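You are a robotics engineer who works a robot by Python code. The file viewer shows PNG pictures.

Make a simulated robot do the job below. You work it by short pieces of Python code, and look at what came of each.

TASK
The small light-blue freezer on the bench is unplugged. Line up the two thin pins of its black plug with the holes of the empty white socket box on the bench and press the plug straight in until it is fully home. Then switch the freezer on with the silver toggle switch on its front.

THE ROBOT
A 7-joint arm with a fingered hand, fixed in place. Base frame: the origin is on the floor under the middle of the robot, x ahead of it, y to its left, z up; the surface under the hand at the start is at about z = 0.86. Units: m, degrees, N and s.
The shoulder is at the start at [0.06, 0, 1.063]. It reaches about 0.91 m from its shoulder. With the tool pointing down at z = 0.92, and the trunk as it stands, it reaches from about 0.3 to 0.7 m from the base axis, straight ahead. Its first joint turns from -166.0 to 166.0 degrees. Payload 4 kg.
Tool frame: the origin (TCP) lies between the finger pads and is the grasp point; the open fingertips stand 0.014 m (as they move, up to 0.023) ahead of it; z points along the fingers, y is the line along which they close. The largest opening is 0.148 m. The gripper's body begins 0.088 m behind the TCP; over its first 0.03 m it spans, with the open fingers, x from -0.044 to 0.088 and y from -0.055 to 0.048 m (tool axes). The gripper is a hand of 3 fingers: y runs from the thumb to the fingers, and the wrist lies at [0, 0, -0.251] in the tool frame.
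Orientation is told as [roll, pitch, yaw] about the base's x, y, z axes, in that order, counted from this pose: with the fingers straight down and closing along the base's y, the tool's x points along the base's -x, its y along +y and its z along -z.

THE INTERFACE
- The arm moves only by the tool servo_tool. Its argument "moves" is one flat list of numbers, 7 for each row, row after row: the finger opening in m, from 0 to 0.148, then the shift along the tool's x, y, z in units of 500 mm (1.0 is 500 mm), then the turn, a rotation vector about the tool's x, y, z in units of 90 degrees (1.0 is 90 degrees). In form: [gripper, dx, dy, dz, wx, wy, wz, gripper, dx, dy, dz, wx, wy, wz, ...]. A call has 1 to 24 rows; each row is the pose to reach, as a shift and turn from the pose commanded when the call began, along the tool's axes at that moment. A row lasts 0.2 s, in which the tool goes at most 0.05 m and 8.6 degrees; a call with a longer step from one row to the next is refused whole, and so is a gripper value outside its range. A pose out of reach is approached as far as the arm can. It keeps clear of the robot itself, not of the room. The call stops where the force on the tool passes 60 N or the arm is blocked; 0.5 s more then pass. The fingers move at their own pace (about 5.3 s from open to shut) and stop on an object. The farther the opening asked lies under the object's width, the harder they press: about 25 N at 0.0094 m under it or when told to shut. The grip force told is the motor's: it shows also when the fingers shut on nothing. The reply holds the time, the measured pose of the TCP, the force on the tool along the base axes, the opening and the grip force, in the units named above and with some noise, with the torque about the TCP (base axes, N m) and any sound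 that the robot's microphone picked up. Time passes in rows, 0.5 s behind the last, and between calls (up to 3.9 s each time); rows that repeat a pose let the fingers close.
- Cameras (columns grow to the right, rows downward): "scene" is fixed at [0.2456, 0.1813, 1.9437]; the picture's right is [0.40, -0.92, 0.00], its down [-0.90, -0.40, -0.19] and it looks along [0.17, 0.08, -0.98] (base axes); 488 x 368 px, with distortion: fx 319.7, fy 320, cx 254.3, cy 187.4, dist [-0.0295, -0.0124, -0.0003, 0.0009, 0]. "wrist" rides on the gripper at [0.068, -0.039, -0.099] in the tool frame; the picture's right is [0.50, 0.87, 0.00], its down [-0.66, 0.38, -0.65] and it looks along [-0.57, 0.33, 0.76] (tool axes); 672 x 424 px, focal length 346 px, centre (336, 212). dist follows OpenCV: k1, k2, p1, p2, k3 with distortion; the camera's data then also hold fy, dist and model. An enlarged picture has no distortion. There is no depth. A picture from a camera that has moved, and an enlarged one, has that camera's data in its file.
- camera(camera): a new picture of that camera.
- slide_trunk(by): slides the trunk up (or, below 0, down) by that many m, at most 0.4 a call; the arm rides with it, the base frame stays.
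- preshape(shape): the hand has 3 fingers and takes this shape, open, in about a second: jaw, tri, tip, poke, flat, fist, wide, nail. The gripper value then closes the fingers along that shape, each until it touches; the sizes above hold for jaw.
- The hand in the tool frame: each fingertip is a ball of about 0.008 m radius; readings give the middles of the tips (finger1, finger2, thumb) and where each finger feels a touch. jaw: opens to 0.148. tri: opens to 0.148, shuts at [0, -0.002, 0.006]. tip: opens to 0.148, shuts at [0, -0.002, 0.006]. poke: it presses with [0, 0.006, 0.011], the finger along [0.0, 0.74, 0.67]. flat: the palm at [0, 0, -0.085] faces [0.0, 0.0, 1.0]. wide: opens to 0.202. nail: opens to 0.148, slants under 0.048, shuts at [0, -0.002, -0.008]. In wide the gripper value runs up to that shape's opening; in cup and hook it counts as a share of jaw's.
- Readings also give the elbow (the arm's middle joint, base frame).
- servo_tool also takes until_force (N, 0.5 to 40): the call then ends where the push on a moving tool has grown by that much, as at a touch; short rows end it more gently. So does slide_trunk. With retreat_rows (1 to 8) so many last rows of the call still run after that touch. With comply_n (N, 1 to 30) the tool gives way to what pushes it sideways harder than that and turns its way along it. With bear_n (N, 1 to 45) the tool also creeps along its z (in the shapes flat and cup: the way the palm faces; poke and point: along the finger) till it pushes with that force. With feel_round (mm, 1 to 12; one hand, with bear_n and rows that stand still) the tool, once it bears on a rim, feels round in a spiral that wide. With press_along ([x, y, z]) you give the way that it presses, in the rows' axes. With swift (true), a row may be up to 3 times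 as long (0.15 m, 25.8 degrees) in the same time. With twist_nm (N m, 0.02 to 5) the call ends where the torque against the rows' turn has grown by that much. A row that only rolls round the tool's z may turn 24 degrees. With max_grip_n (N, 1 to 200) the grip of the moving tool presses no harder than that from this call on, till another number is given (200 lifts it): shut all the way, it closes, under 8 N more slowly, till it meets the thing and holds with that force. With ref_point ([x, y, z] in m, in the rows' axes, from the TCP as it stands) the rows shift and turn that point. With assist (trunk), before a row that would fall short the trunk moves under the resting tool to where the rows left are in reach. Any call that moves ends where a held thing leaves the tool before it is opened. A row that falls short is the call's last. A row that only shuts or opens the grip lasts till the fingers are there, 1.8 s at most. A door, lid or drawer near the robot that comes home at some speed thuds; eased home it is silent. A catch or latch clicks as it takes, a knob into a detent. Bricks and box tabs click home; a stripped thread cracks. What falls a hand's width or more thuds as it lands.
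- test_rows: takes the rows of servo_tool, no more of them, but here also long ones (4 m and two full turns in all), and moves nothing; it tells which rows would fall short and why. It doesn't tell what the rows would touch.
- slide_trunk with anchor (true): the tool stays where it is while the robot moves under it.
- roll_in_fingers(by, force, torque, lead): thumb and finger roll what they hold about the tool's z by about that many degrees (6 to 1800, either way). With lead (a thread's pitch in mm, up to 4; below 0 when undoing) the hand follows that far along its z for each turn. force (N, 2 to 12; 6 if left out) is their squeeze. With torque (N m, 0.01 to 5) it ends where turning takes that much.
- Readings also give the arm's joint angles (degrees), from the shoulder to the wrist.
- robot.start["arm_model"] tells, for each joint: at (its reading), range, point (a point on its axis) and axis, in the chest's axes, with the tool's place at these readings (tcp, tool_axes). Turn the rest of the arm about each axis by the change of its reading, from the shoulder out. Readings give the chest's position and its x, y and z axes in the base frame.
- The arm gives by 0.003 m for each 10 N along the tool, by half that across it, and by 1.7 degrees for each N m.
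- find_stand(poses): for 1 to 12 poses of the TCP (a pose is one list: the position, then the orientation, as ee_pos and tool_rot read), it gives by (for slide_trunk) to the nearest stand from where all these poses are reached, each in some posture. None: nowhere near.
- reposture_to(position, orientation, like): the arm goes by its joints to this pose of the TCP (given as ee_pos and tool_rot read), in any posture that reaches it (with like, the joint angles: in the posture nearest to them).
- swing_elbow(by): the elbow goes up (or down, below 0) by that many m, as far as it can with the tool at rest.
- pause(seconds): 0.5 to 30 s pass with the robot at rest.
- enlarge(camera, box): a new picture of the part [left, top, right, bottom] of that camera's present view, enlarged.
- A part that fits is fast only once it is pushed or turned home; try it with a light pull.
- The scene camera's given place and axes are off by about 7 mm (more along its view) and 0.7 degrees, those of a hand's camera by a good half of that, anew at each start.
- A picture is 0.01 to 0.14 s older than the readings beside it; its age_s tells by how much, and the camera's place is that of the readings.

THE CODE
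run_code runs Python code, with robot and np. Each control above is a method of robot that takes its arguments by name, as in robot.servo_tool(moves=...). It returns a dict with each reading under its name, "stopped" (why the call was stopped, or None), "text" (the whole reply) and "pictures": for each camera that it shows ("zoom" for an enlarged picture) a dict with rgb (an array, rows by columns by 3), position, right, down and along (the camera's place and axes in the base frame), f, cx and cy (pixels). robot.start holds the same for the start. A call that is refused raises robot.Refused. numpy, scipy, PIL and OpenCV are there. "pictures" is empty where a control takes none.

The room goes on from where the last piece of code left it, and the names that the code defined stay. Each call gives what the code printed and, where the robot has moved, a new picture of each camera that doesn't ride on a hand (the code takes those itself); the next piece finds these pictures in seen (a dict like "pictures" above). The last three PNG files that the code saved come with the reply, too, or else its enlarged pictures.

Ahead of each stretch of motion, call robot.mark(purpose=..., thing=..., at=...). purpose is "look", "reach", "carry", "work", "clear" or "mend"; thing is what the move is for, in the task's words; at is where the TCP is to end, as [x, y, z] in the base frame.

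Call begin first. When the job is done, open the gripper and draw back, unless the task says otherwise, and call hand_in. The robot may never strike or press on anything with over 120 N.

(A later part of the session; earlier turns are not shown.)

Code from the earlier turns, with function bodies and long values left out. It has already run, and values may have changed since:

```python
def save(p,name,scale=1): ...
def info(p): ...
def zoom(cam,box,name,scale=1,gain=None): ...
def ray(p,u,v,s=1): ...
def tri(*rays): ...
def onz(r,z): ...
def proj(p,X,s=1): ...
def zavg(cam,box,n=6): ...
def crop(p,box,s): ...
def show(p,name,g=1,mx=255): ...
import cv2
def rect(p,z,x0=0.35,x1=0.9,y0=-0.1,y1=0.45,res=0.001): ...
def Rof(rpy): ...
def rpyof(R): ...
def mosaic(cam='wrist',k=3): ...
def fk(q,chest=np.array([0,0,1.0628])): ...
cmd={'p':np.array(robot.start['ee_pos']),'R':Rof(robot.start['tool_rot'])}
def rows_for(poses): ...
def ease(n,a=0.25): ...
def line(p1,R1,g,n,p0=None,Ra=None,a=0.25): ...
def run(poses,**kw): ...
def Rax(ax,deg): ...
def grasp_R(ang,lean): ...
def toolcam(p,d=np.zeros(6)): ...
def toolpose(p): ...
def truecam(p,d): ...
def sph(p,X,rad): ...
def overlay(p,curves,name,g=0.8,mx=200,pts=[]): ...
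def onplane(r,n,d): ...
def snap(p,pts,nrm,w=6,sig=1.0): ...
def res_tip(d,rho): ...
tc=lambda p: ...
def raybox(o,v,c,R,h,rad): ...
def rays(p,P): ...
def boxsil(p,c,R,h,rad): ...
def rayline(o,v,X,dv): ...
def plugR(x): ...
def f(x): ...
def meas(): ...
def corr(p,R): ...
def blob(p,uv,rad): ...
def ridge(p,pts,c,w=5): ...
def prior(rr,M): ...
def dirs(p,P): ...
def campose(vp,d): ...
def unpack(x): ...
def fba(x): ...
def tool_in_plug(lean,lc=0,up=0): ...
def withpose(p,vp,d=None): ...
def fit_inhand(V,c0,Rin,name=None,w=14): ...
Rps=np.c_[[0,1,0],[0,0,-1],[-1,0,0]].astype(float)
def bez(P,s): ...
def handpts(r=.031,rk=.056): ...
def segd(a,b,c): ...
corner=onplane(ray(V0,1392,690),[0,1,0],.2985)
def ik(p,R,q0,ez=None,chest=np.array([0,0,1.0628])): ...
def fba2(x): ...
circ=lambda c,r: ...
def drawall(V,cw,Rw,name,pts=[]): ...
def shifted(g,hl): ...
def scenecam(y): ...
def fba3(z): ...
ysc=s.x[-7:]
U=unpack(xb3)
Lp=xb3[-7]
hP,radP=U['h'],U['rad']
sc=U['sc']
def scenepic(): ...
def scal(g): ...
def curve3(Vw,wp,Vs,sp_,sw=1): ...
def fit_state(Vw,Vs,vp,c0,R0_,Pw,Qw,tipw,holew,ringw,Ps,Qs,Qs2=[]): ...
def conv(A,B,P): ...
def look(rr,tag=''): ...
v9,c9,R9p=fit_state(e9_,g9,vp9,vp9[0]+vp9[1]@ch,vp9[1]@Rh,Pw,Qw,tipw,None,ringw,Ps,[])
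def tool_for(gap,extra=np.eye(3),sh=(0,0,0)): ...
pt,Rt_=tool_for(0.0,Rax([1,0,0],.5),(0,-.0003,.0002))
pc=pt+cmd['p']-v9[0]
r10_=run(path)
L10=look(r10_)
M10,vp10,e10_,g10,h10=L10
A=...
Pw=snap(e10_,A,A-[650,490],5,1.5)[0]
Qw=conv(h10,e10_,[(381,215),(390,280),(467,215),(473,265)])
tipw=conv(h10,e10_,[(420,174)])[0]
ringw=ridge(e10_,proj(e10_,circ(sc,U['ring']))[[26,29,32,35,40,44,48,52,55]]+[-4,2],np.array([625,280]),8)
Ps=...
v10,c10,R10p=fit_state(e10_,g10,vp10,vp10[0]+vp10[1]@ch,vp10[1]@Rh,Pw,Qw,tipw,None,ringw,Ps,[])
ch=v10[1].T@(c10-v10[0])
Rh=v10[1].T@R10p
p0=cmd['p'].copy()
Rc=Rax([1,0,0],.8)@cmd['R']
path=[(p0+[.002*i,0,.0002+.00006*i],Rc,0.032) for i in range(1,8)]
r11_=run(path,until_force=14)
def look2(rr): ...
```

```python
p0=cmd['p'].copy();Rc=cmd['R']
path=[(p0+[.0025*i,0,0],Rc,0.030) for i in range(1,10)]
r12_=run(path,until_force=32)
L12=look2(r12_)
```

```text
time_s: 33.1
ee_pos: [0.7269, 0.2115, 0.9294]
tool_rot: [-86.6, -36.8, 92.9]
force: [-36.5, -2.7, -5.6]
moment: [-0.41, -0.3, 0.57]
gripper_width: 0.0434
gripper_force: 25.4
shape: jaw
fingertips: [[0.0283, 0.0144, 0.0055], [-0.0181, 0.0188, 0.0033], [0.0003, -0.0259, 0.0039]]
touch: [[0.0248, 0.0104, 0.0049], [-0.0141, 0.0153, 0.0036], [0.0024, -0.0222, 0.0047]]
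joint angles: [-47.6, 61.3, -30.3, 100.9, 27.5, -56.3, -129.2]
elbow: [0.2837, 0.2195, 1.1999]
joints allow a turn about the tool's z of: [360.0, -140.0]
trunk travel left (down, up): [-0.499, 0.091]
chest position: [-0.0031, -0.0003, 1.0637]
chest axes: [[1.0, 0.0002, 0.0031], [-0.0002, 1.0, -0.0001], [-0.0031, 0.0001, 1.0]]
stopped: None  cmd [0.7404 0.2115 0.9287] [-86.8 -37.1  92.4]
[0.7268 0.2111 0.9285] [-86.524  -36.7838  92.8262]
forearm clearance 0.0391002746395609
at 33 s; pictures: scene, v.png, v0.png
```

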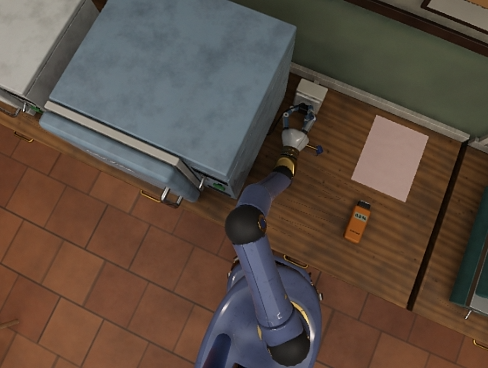

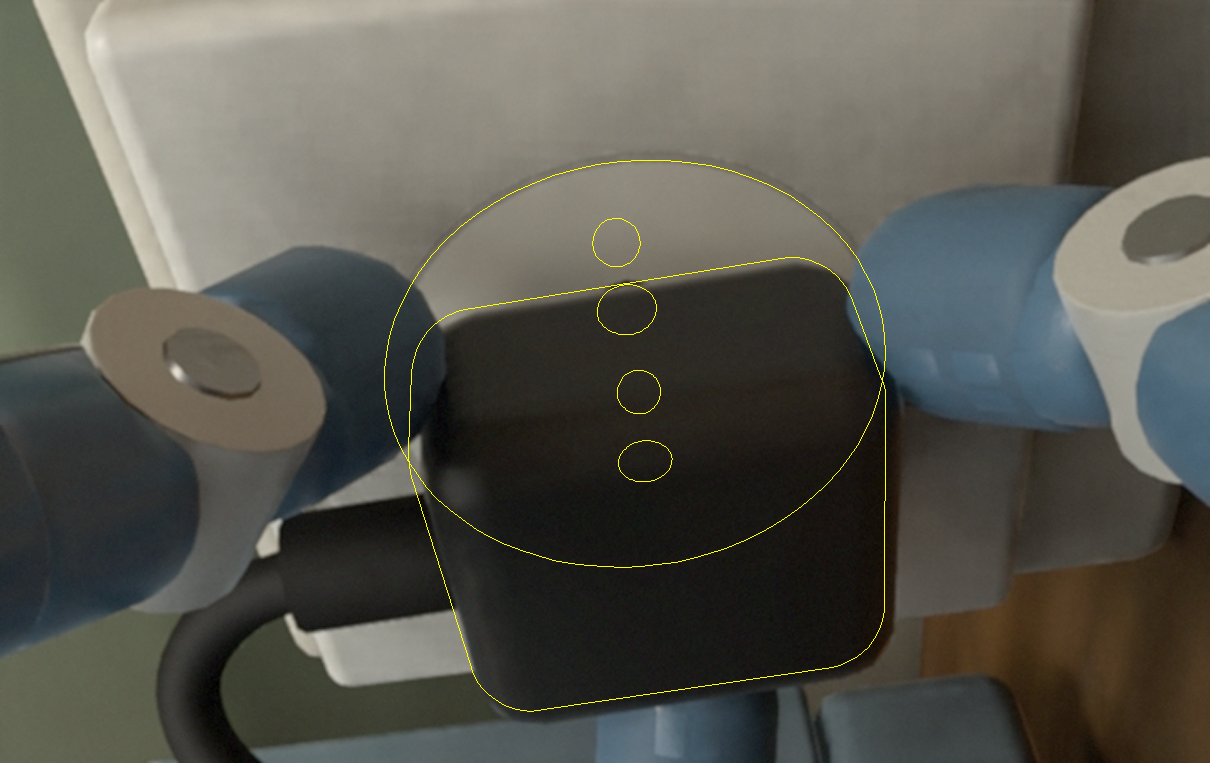

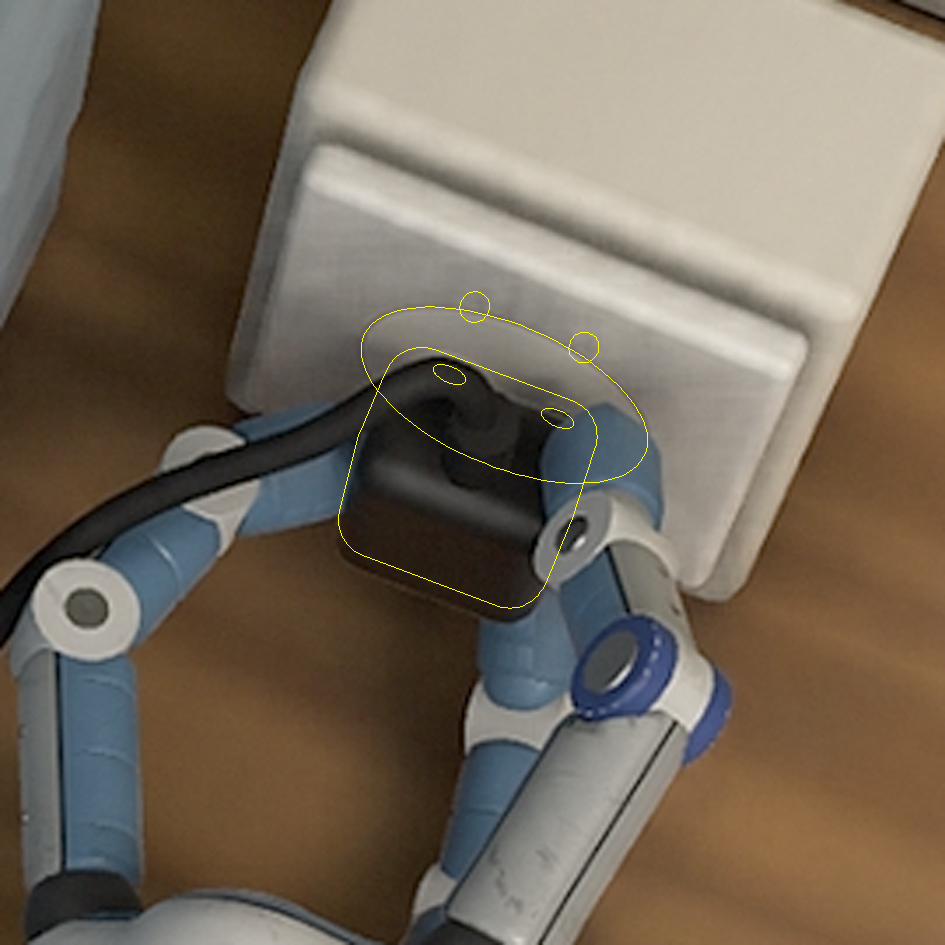

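```python
vp12,e12_,g12=L12
A=np.array([(485,316),(540,305),(700,279),(790,264),(826,269),(455,326),(900,440),(898,500),(895,570),(893,625),(872,663),(825,676),(690,698),(550,721),(513,718),(480,683),(468,645),(424,475)])
Pw=snap(e12_,A,A-[660,495],5,1.5)[0]
ringw=ridge(e12_,proj(e12_,circ(sc,U['ring']))[[30,32,35,38,40,44,48,50]]+[0,-3],np.array([635,350]),10)
Ps=snap(g12,[(370,572),(395,582),(425,594),(455,606),(485,617),(339,540),(510,396),(530,402),(550,409)],[(-.35,1)]*5+[(-1,-.25)]+[(.35,-1)]*3,7,2)[0]
v12,c12,R12p=fit_state(e12_,g12,vp12,vp12[0]+vp12[1]@ch,vp12[1]@Rh,Pw,[],None,None,ringw,Ps,[])
print('gap',sc[0]-c12[0]-hP[2])
for k in('fingertips','touch'):print(k,np.array([R12p.T@(v12[0]+v12[1]@x-c12) for x in r12_[k]]))
```

```text
[ 0.5 -0.2 -0.   0.1 -0.5  0.1 -2.4 -0.6 -0.4 -0.4  0.9  0.5  0.2 -0.3
  0.3 -1.9 -0.2 -2.5 -0.1 -0.3  3.9 -0.7  0.  -1.6  0.1 -0.  -0.8  0.4
  1.  -0.7 -0.3  0.3 -0.4  0.3  0.7 -1.4  0.2  0.2 -0.  -0.1  0.  -0.8
 -0.1 -0.2  0.4 -0.6 -0. ]
tool [0.7261 0.2112 0.9286] plug [0.7317 0.215  0.9244] rot err [-0.1467 -2.5248  1.0029]
tip-hole [0.0129 0.0003 0.0003]
tip-hole [0.0126 0.0003 0.0003]
gap 0.006388019507247971
fingertips [[-0.0174  0.0245  0.0016]
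 [ 0.0222 -0.0001  0.0043]
 [-0.0192 -0.0244 -0.0014]]
touch [[-0.017   0.0192  0.0018]
 [ 0.0169 -0.0004  0.0036]
 [-0.0186 -0.0202 -0.0018]]
at 33 s; pictures: none, as the robot has not moved
```

```python
ch=v12[1].T@(c12-v12[0]);Rh=v12[1].T@R12p
p0=cmd['p'].copy();Rc=cmd['R']
path=[(p0+[.002*i,-.0007*min(i/2,1),.0009*min(i/2,1)],Rc,0.030) for i in range(1,7)]
r13_=run(path,until_force=19)
L13=look2(r13_)
```

```text
time_s: 34.7
ee_pos: [0.7335, 0.213, 0.9296]
tool_rot: [-86.4, -36.8, 93.4]
force: [-52.5, -4.2, -7.8]
moment: [-0.52, -0.37, 0.92]
gripper_width: 0.0445
gripper_force: 24.8
shape: jaw
fingertips: [[0.0271, 0.0148, 0.0052], [-0.0171, 0.0185, 0.003], [0.0002, -0.025, 0.0038]]
touch: [[0.026, 0.0117, 0.005], [-0.0138, 0.0157, 0.0016], [0.0027, -0.0203, 0.0035]]
joint angles: [-46.8, 61.7, -30.5, 99.3, 26.3, -55.2, -128.9]
elbow: [0.2871, 0.2154, 1.1947]
joints allow a turn about the tool's z of: [360.0, -150.0]
trunk travel left (down, up): [-0.499, 0.091]
chest position: [-0.0038, -0.0008, 1.0636]
chest axes: [[1.0, 0.0003, 0.0043], [-0.0003, 1.0, 0.0], [-0.0043, 0.0, 1.0]]
stopped: None  cmd [0.7524 0.2108 0.9296] [-86.8 -37.1  92.4]
[0.7343 0.212  0.9296] [-86.3252 -36.6911  93.2759]
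forearm clearance 0.04190472872112851
at 35 s; pictures: scene, v.png, v0.png
```

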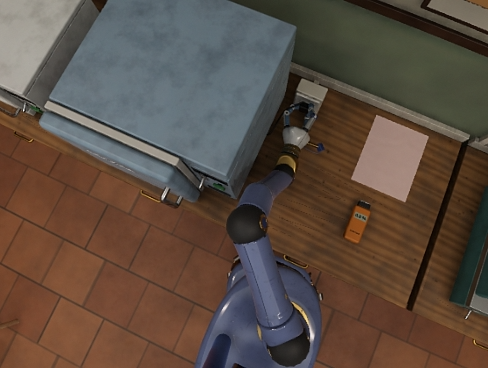

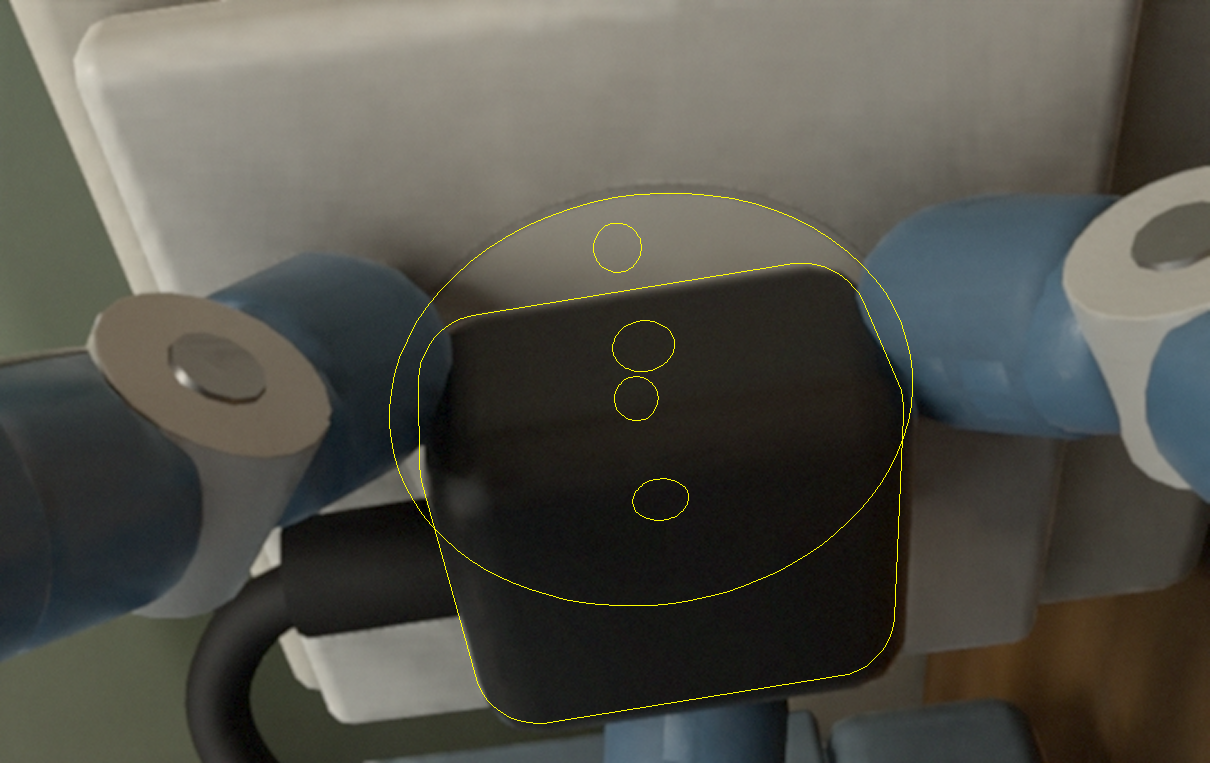

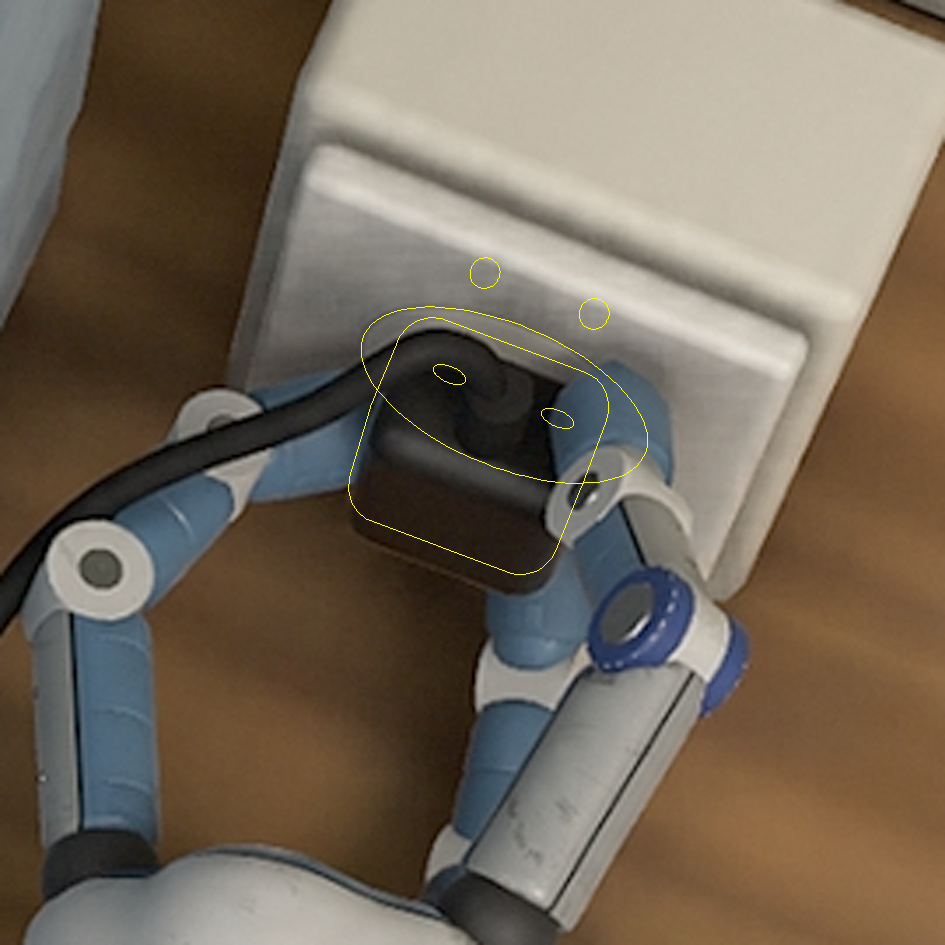

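```python
vp13,e13_,g13=L13
A=np.array([(490,320),(540,311),(700,284),(800,267),(838,273),(462,330),(917,440),(914,500),(910,570),(906,628),(884,668),(835,683),(690,706),(555,728),(517,724),(485,688),(472,645),(427,482)])
Pw=snap(e13_,A,A-[668,498],5,1.5)[0]
ringw=ridge(e13_,proj(e13_,circ(sc,U['ring']))[[31,33,35,38,40,44,47,49]]+[0,-8],np.array([650,390]),8)
Ps=snap(g13,[(380,545),(405,555),(435,567),(465,579),(495,590),(351,513),(520,365),(540,372),(555,378)],[(-.35,1)]*5+[(-1,-.25)]+[(.35,-1)]*3,5,2)[0]
v13,c13,R13p=fit_state(e13_,g13,vp13,vp13[0]+vp13[1]@ch-[.002,0,0],vp13[1]@Rh,Pw,[],None,None,ringw,Ps,[])
print('gap',sc[0]-c13[0]-hP[2])
for k in('fingertips','touch'):print(k,np.array([R13p.T@(v13[0]+v13[1]@x-c13) for x in r13_[k]]),np.array([(v13[0]+v13[1]@x) for x in r13_[k]]))
drawall(withpose(e13_,v13),c13,R13p,'v.png',np.r_[Pw,ringw]);drawall(g13,c13,R13p,'v0.png',Ps)
```

```text
[-0.2 -0.3  0.3 -0.2 -0.1 -0.6 -0.6 -0.1 -0.5 -0.5  0.4 -0.3  0.9 -1.6
  0.2 -0.  -0.1 -3.3  0.3 -0.1  4.4 -0.8  0.1 -2.9  0.7 -0.3 -0.3  1.6
  0.2 -0.2 -0.2 -0.8 -0.4  0.8  1.2 -2.   0.1  0.5 -0.1 -0.   0.1 -0.3
 -0.3 -0.1 -0.2  0.5 -0.3]
tool [0.7333 0.212  0.9298] plug [0.737 0.215 0.925] rot err [-0.9535 -0.8743  0.7829]
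tip-hole [0.0182 0.0002 0.0002]
tip-hole [ 0.0179  0.0002 -0.0001]
gap 0.0011155164330243043
fingertips [[-0.0151  0.0238 -0.0007]
 [ 0.0219 -0.0005  0.003 ]
 [-0.0181 -0.0241 -0.0027]] [[0.7382 0.1996 0.9015]
 [0.7337 0.2369 0.9251]
 [0.7395 0.1974 0.9495]]
touch [[-0.0161  0.0207 -0.0008]
 [ 0.0175 -0.0007  0.004 ]
 [-0.0172 -0.0189 -0.002 ]] [[0.7383 0.1986 0.9047]
 [0.7327 0.2325 0.9254]
 [0.7389 0.1982 0.9443]]
at 35 s; pictures: v.png, v0.png
```

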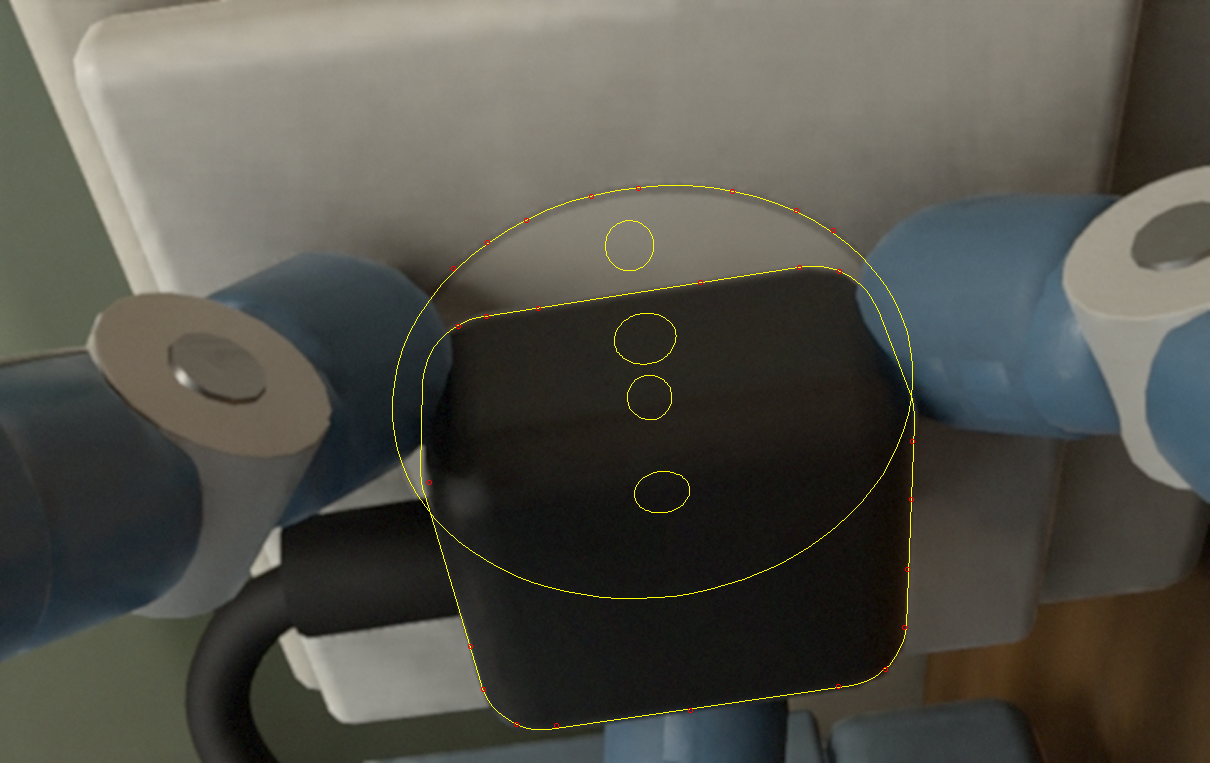

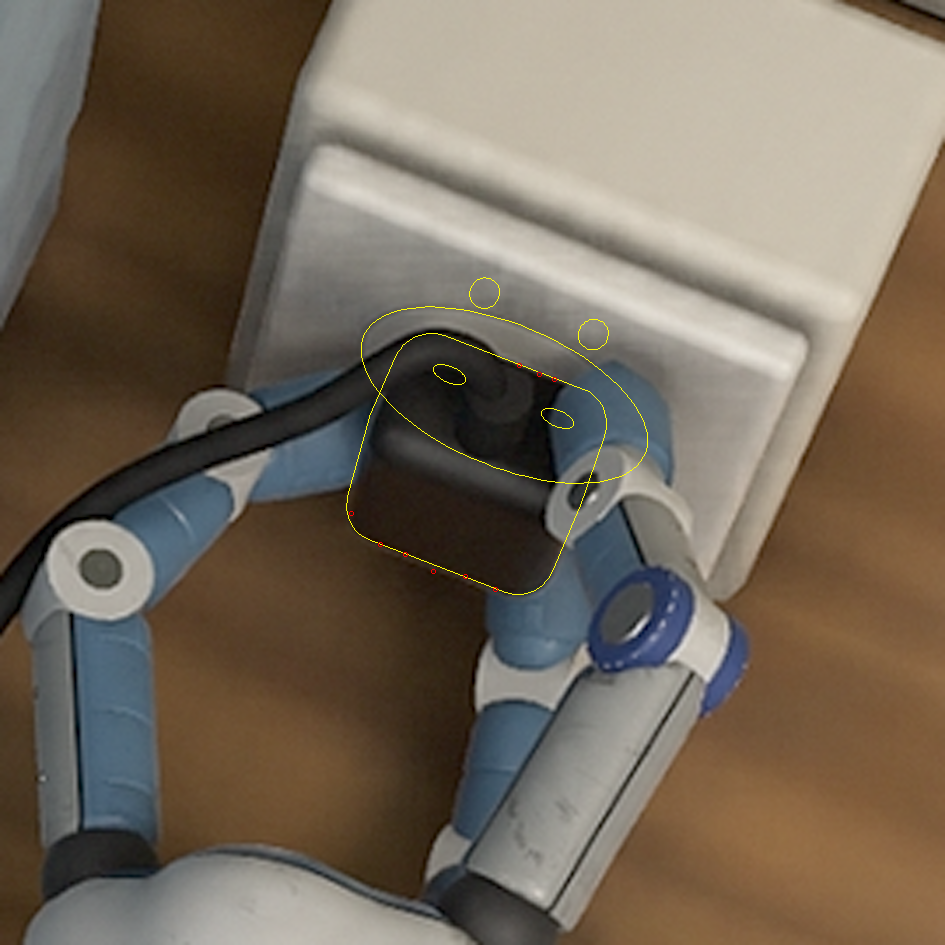

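```python
ch=v13[1].T@(c13-v13[0]);Rh=v13[1].T@R13p
ga=scenepic()
p0=cmd['p'].copy();Rc=cmd['R']
path=[(p0+[.0006*i,-.0002*min(i,4),0],Rax([0,0,1],.4*min(i,4))@Rc,0.030) for i in range(1,7)]
r14_=run(path,until_force=4.5)
gb=scenepic()
def backedge(g,dy=0):
    P=snap(g,np.array([(380,545),(395,551),(410,557),(425,563),(440,569),(455,575),(470,581),(485,587)])+[0,dy],[(-.35,1)]*8,12,3)[0]
    return np.round((P-[380,545])@np.array([.37,-.93]),1)
print(backedge(ga),backedge(gb))
def shift(a,b,box):
    l,t,r,bt=box;A=np.float32(a['rgb'].mean(2));B=np.float32(b['rgb'].mean(2))
    m=cv2.matchTemplate(B[t-20:bt+20,l-20:r+20],A[t:bt,l:r],cv2.TM_CCOEFF_NORMED);i=np.unravel_index(m.argmax(),m.shape);return i[1]-20,i[0]-20,m.max()
print(shift(ga,gb,(365,420,480,590)))
show({'rgb':np.hstack([ga['rgb'][250:700,280:720],gb['rgb'][250:700,280:720]])},'v1.png',.6,200)
L14=look2(r14_)
```

```text
time_s: 36.5
ee_pos: [0.7326, 0.2117, 0.929]
tool_rot: [-87.0, -36.3, 95.7]
force: [-17.3, 0.5, 3.6]
moment: [-0.3, -0.25, 0.33]
gripper_width: 0.0441
gripper_force: 24.3
shape: jaw
fingertips: [[0.0268, 0.0159, 0.0058], [-0.0183, 0.0177, 0.0031], [0.0006, -0.0256, 0.0046]]
touch: [[0.0238, 0.0117, 0.0051], [-0.0147, 0.014, 0.0027], [0.0035, -0.0218, 0.0043]]
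joint angles: [-46.4, 61.6, -30.7, 100.6, 22.9, -57.5, -127.0]
elbow: [0.2886, 0.212, 1.1962]
joints allow a turn about the tool's z of: [360.0, -140.0]
trunk travel left (down, up): [-0.499, 0.091]
chest position: [-0.001, 0.0007, 1.0643]
chest axes: [[1.0, -0.0008, 0.0018], [0.0008, 1.0, -0.0002], [-0.0018, 0.0002, 1.0]]
heard: snap
stopped in row 6: the force on the tool changed by as much as was asked; the commanded pose now lies on the row's line, as far along as the tool got
stopped: stopped in row 6: the force on the tool changed by as much as was asked; the commanded pose now lies on the row's line, as far along as the tool got  cmd [0.7326 0.2117 0.929 ] [-87.  -36.3  95.7]
[ 0.3  0.7  1.4  1.9 -3.9 -3.7  2.8  2.5] [ 4.8  4.5 -1.1  5.4 -0.9 -0.2 -0.2  5. ]
(np.int64(2), np.int64(-3), np.float32(0.98420024))
[0.7328 0.2117 0.9297] [-86.9498 -36.2863  95.7797]
forearm clearance 0.04613978199433375
at 37 s; pictures: scene, v1.png, v.png, v0.png
```

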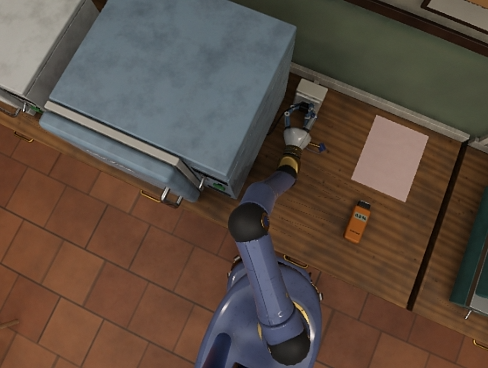

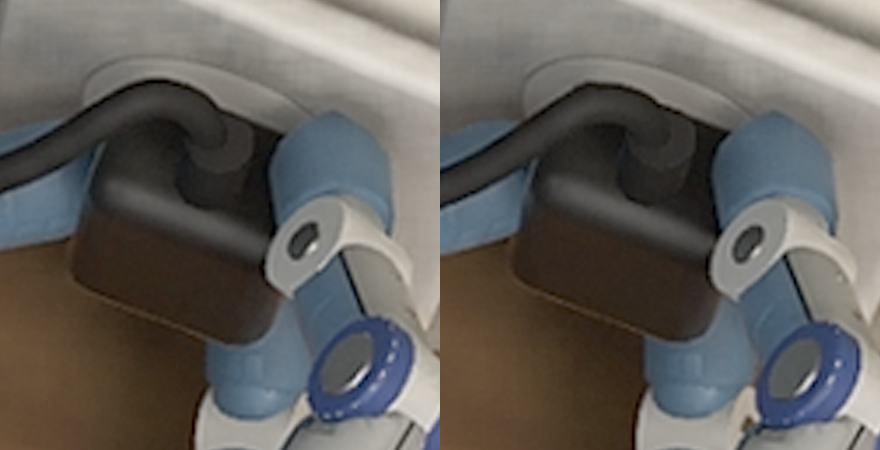

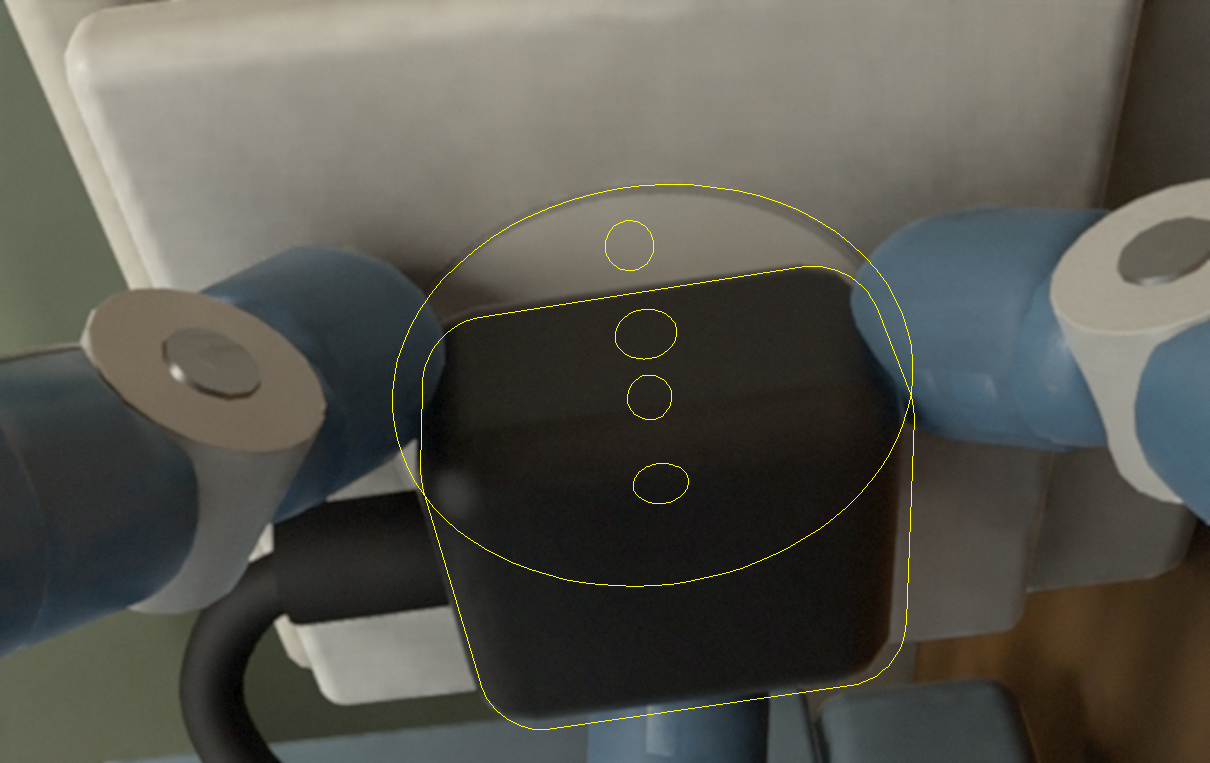

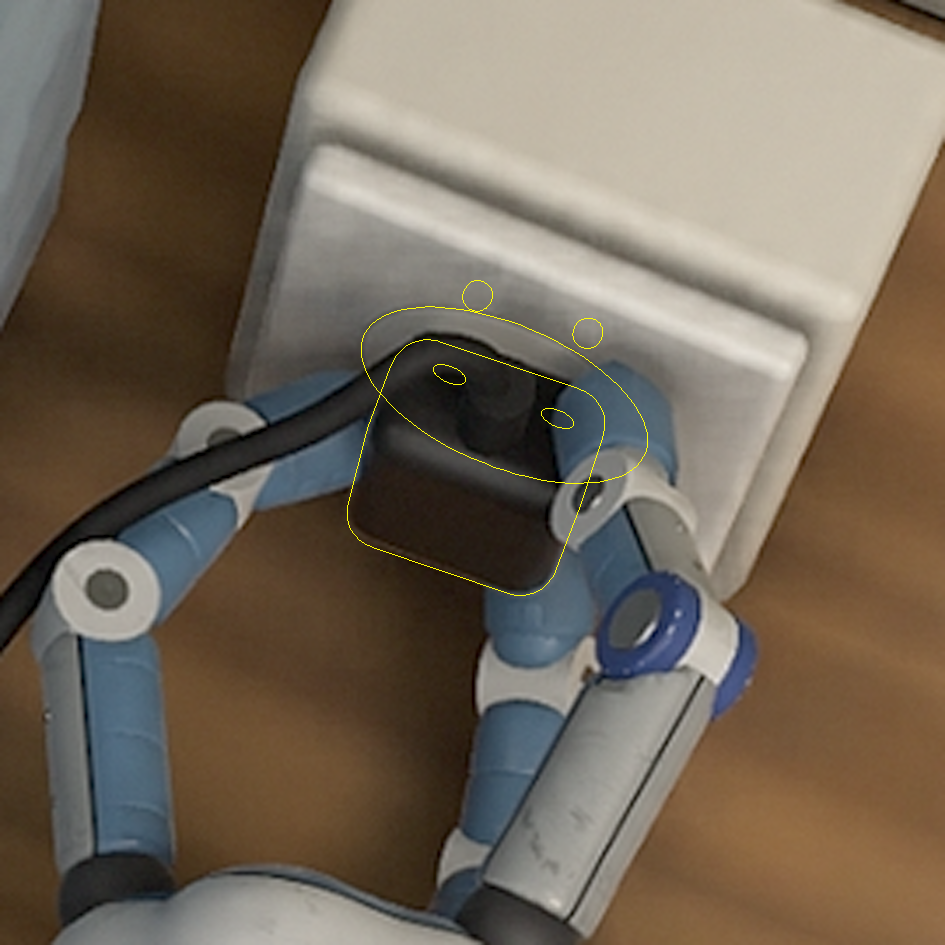

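```python
robot.mark(purpose='work',thing='black plug',at=cmd['p'].round(3).tolist())
p0=cmd['p'].copy();Rc=cmd['R']
path=[(p0+np.array([-.007,0,.001])*i/4,Rc,0.030) for i in range(1,5)]
r15_=run(path)
gc=scenepic();print(shift(gb,gc,(365,420,480,590)),shift(ga,gc,(365,420,480,590)))
L15=look2(r15_);t,R=L15[0]
print([round((t+R@h)[2]-r,4) for h,r in handpts(.037,.059)])
```

```text
time_s: 37.7
ee_pos: [0.7309, 0.2109, 0.9289]
tool_rot: [-86.9, -36.4, 95.6]
force: [-2.4, 1.9, -1.3]
moment: [-0.22, -0.29, 0.38]
gripper_width: 0.0432
gripper_force: 25.0
shape: jaw
fingertips: [[0.0272, 0.0154, 0.0059], [-0.0184, 0.0176, 0.0044], [0.0006, -0.0256, 0.0046]]
touch: [[0.0236, 0.0118, 0.006], [-0.0141, 0.0149, 0.0033], [0.0033, -0.022, 0.0049]]
joint angles: [-46.6, 61.3, -30.8, 101.1, 23.1, -57.6, -127.0]
elbow: [0.2849, 0.2126, 1.2016]
joints allow a turn about the tool's z of: [360.0, -140.0]
trunk travel left (down, up): [-0.499, 0.091]
chest position: [-0.0008, -0.0009, 1.064]
chest axes: [[1.0, -0.0002, 0.0001], [0.0002, 1.0, -0.0003], [-0.0001, 0.0003, 1.0]]
stopped: None  cmd [0.7256 0.2117 0.93  ] [-87.  -36.3  95.7]
(np.int64(0), np.int64(0), np.float32(0.9947208)) (np.int64(2), np.int64(-3), np.float32(0.98343956))
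[0.7309 0.2114 0.9297] [-86.861  -36.3995  95.6111]
forearm clearance 0.04595110829468237
[np.float64(0.8866), np.float64(0.8716), np.float64(0.8657), np.float64(0.8816), np.float64(0.9246), np.float64(0.9251), np.float64(0.9263), np.float64(0.9125), np.float64(0.9502), np.float64(0.961), np.float64(0.9671), np.float64(0.9332), np.float64(0.9003), np.float64(0.8904), np.float64(0.8931), np.float64(0.8958)]
at 38 s; pictures: scene, v.png, v0.png
```

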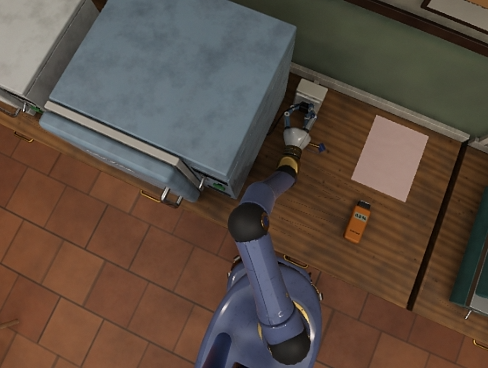

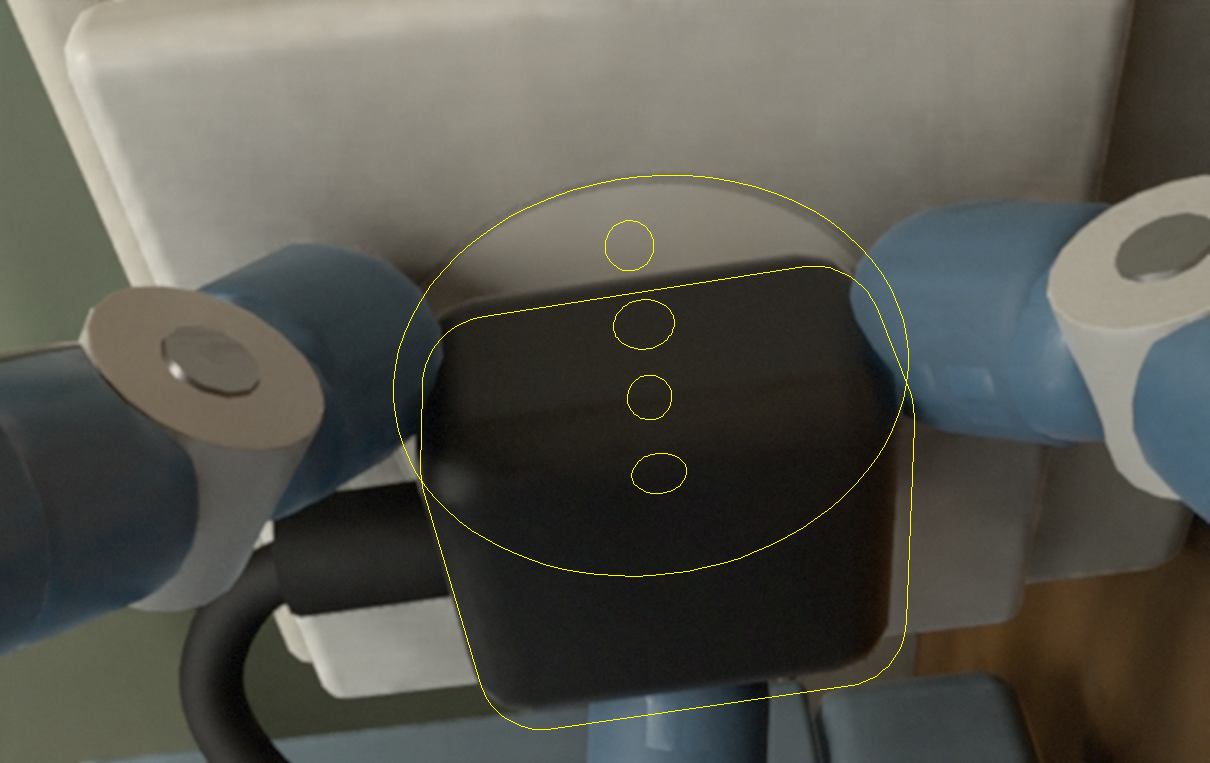

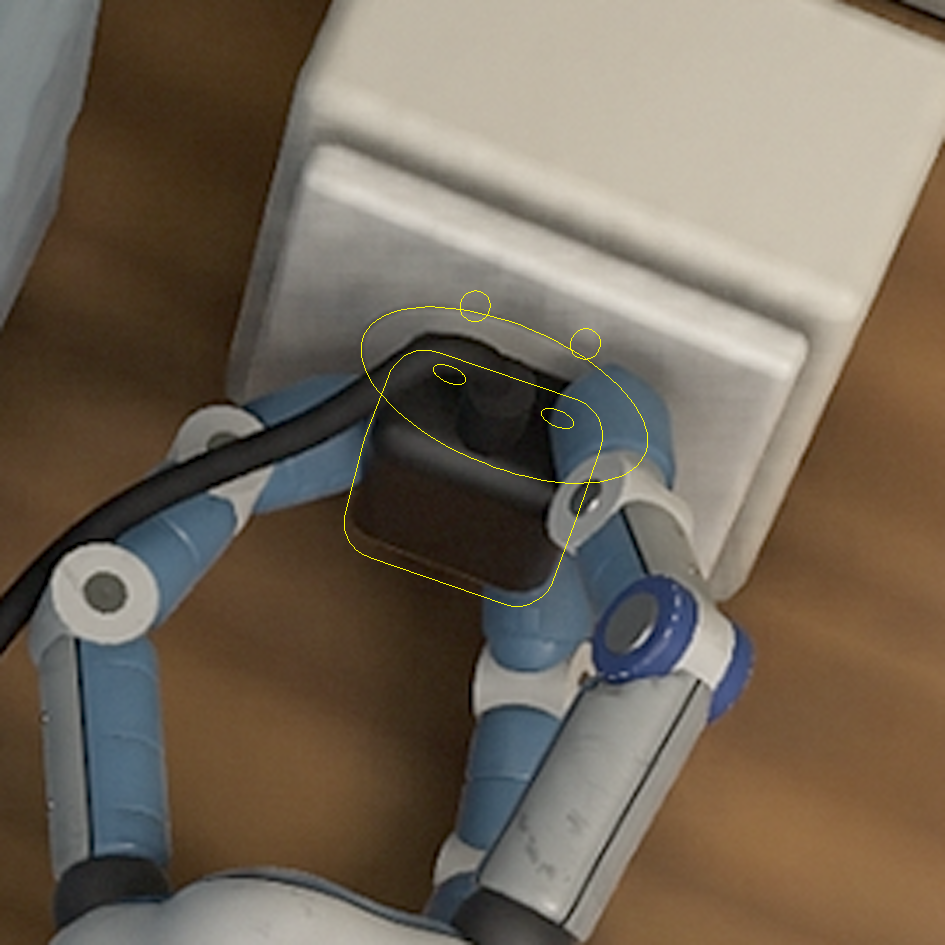

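```python
p0=cmd['p'].copy();Rc=cmd['R']
r16_=run([(p0+np.array([-.0028,0,0])*i/2,Rc,0.030) for i in (1,2)])
gd=scenepic();sh=shift(gc,gd,(365,420,480,590));print(sh)
if abs(sh[0])<=1 and abs(sh[1])<=1:
    p0=cmd['p'].copy();pe=p0+[-.085,-.035,.008]
    robot.mark(purpose='clear',thing='black plug',at=pe.round(3).tolist())
    path=[(p0+[.002,0,0],Rc,.058),(p0+[.003,0,0],Rc,.058),(p0+[.002,0,0],Rc,.058)]
    path+=[(bez([p0+[.002,0,0],p0+[-.035,0,0],p0+[-.06,-.002,0],pe],a),Rc,.058) for a in ease(9,.35)]
    r17_=run(path)
    ge=scenepic();print(shift(gc,ge,(365,420,480,590)))
    M17=mosaic();vp17=prior(r17_,M17)
    show(crop(M17,[0,0,2016,1272],.6),'v.png',.7,200);show(ge,'v0.png',.7,200)
    show(crop(zavg('scene',[190,80,350,240],1),[0,0,488,372],2),'v1.png',.7,200)
```

```text
time_s: 38.3
ee_pos: [0.7318, 0.2136, 0.9297]
tool_rot: [-86.9, -36.5, 95.7]
force: [5.9, 2.5, -1.3]
moment: [-0.21, -0.25, 0.35]
gripper_width: 0.0426
gripper_force: 24.8
shape: jaw
fingertips: [[0.0272, 0.0154, 0.0059], [-0.0184, 0.0176, 0.0044], [-0.0006, -0.0261, 0.0053]]
touch: [[0.0237, 0.0105, 0.0062], [-0.0141, 0.015, 0.0028], [0.0026, -0.0237, 0.0051]]
joint angles: [-46.7, 61.2, -30.8, 101.4, 23.2, -57.7, -126.9]
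elbow: [0.285, 0.2129, 1.1963]
joints allow a turn about the tool's z of: [360.0, -140.0]
trunk travel left (down, up): [-0.499, 0.091]
chest position: [0.0002, 0.0006, 1.0627]
chest axes: [[1.0, -0.0001, -0.0006], [0.0001, 1.0, -0.0004], [0.0006, 0.0004, 1.0]]
stopped: None  cmd [0.7228 0.2117 0.93  ] [-87.  -36.3  95.7]
(np.int64(-1), np.int64(0), np.float32(0.9905136))
time_s: 41.0
ee_pos: [0.643, 0.1777, 0.9373]
tool_rot: [-86.1, -36.7, 94.5]
force: [0.1, -0.4, -0.8]
moment: [-0.03, 0.01, -0.06]
gripper_width: 0.0574
gripper_force: 0.0
shape: jaw
fingertips: [[0.0314, 0.0186, 0.0064], [-0.0327, 0.0188, 0.006], [0.0, -0.0375, 0.0057]]
joint angles: [-52.0, 54.3, -31.7, 122.1, 22.9, -69.2, -123.0]
elbow: [0.2561, 0.2155, 1.2325]
joints allow a turn about the tool's z of: [360.0, -140.0]
trunk travel left (down, up): [-0.499, 0.091]
chest position: [-0.001, -0.0001, 1.0644]
chest axes: [[1.0, 0.0, 0.0], [0.0, 1.0, -0.0002], [0.0, 0.0002, 1.0]]
stopped: None  cmd [0.6378 0.1767 0.938 ] [-87.  -36.3  95.7]
(np.int64(12), np.int64(7), np.float32(0.72151685))
pose sd [0. 0. 0.] [0. 0. 0.]
at 41 s; pictures: scene, v.png, v0.png, v1.png
```

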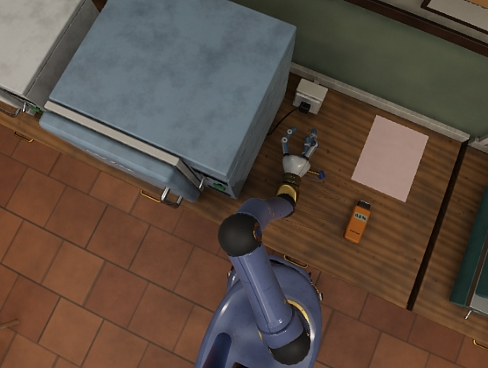

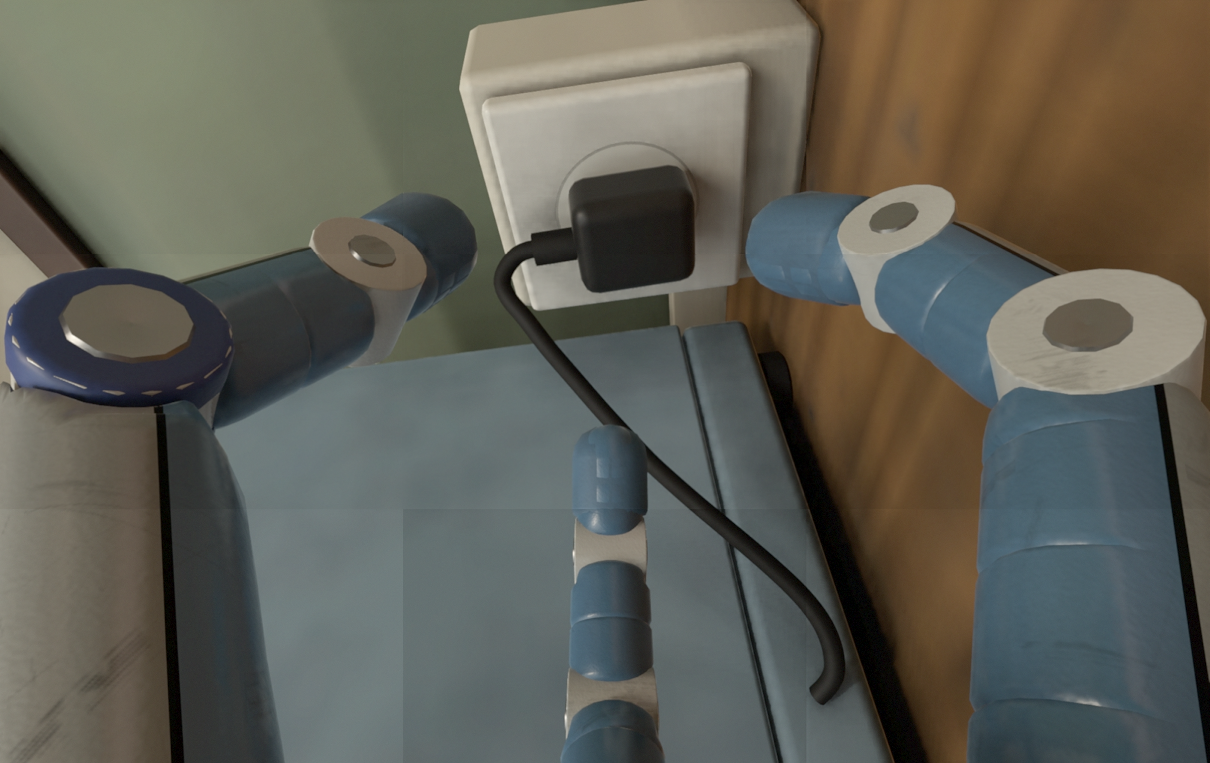

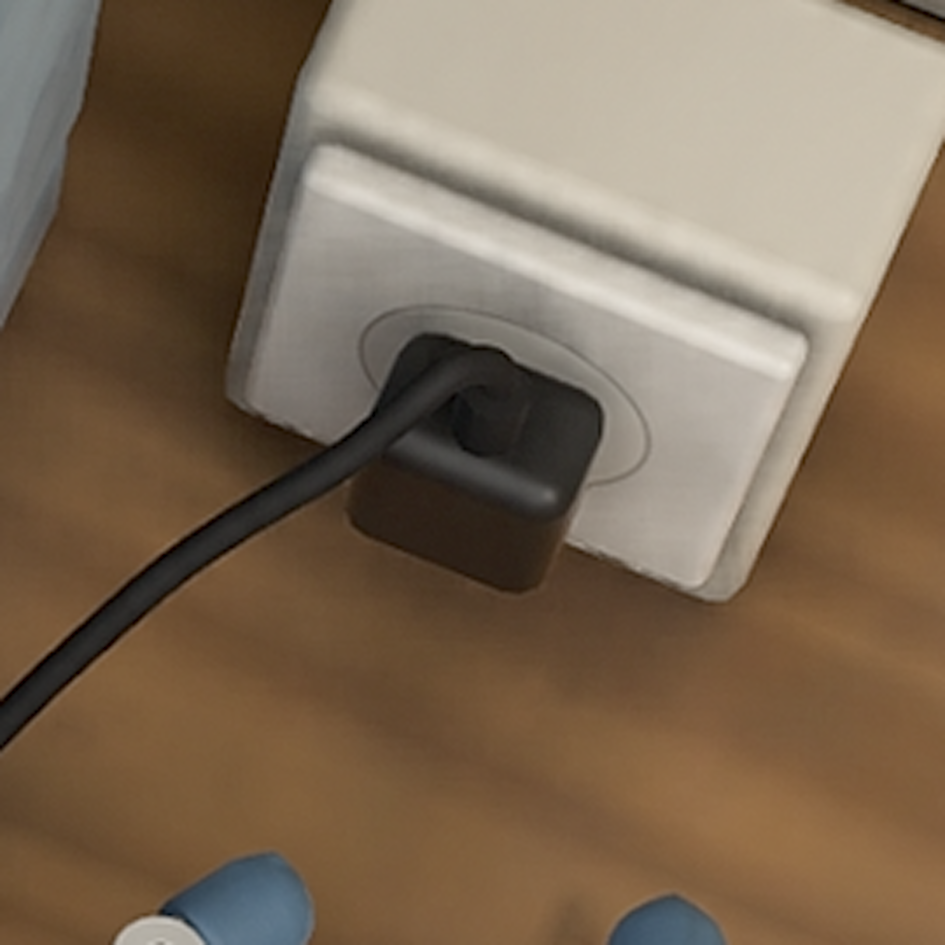

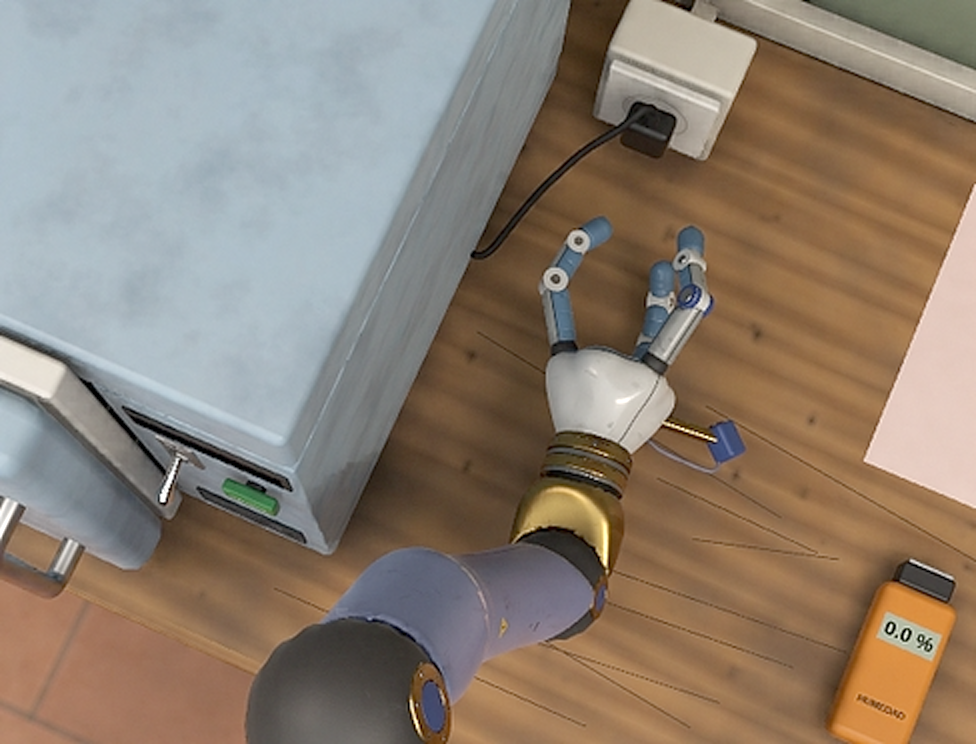

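```python
cmd['p'],cmd['R']=vp17[0].copy(),vp17[1].copy()
e17=withpose(crop(zavg('wrist',[270,70,430,171],1),[0,0,672,424],1.6),vp17)
c0=sc-[hP[2]+.0005,0,0];Rs0=U['Rs']@Rps
def silpts(V,c,R,n=40):
    S=boxsil(V,c,R,hP,radP);d=np.r_[0,np.cumsum(np.linalg.norm(np.diff(S,axis=0),axis=1))];t=np.linspace(0,d[-1],n,endpoint=False)
    P=np.c_[np.interp(t,d,S[:,0]),np.interp(t,d,S[:,1])];return P
A=silpts(e17,c0,Rs0);Pw=snap(e17,A,A-A.mean(0),10,1.5)[0]
A=silpts(ge,c0,Rs0);A=A[(A[:,1]>485)|(A[:,0]>530)];Ps=snap(ge,A,A-[478,462],6,2)[0]
ringw=ridge(e17,proj(e17,circ(sc,U['ring']))[[22,26,29,32,35,38,40,44,47,49]],proj(e17,sc),10)
v17,c17,R17p=fit_state(e17,ge,vp17,c0,Rs0,Pw,[],None,None,ringw,Ps,[]);print('gap',sc[0]-c17[0]-hP[2])
drawall(withpose(e17,v17),c17,R17p,'v.png',np.r_[Pw,ringw])
sw=crop(zavg('scene',[165,150,246,211],3),[0,0,488,372],2.4);show(sw,'v0.png',.7,200)
MS1=mosaic('scene',3);show(crop(MS1,[0,0,1464,1104],.85),'v1.png',.8,200)
```

```text
[ 0.5  0.2 -0.2 -0.5  0.  -0.1  0.3  0.2 -0.2  0.4  8.4  0.3 -0.6 -0.3
 -0.6 -0.4 -0.2 -0.1  0.1 -0.3  0.  -0.1  0.2  0.3  0.7  0.7  0.3 -0.2
 -0.6 -0.4  0.1 -0.1  0.2 -6.7  1.4 -0.1 -1.2  0.   0.8  0.4 -0.  -0.5
 -0.3 -0.2  0.2 -0.7  0.  -0.8 -1.9 -2.7  2.3 -1.3 -0.8  1.4  0.6 -0.2
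  0.2  0.2 -0.  -0.1 -0.1 -0.3  0.1 -0.8 -0.6 -3.7 -0.4  0.2  0.7  0.5
 -0.4 -0.5 -1.3 -0.6  0.3  0.7  0.2 -0.4 -1.9 -0.2  0.1 -0.1 -0.1  0.1
 -0.1 -0.  -0.2  0.1]
tool [0.6433 0.1773 0.9363] plug [0.7372 0.2156 0.9251] rot err [-0.1318 -0.6762  0.3301]
tip-hole [0.0183 0.0005 0.    ]
tip-hole [ 0.0182  0.0005 -0.    ]
gap 0.0008491046970660991
pose sd [0. 0. 0.] [0. 0. 0.]
at 41 s; pictures: v.png, v0.png, v1.png
```

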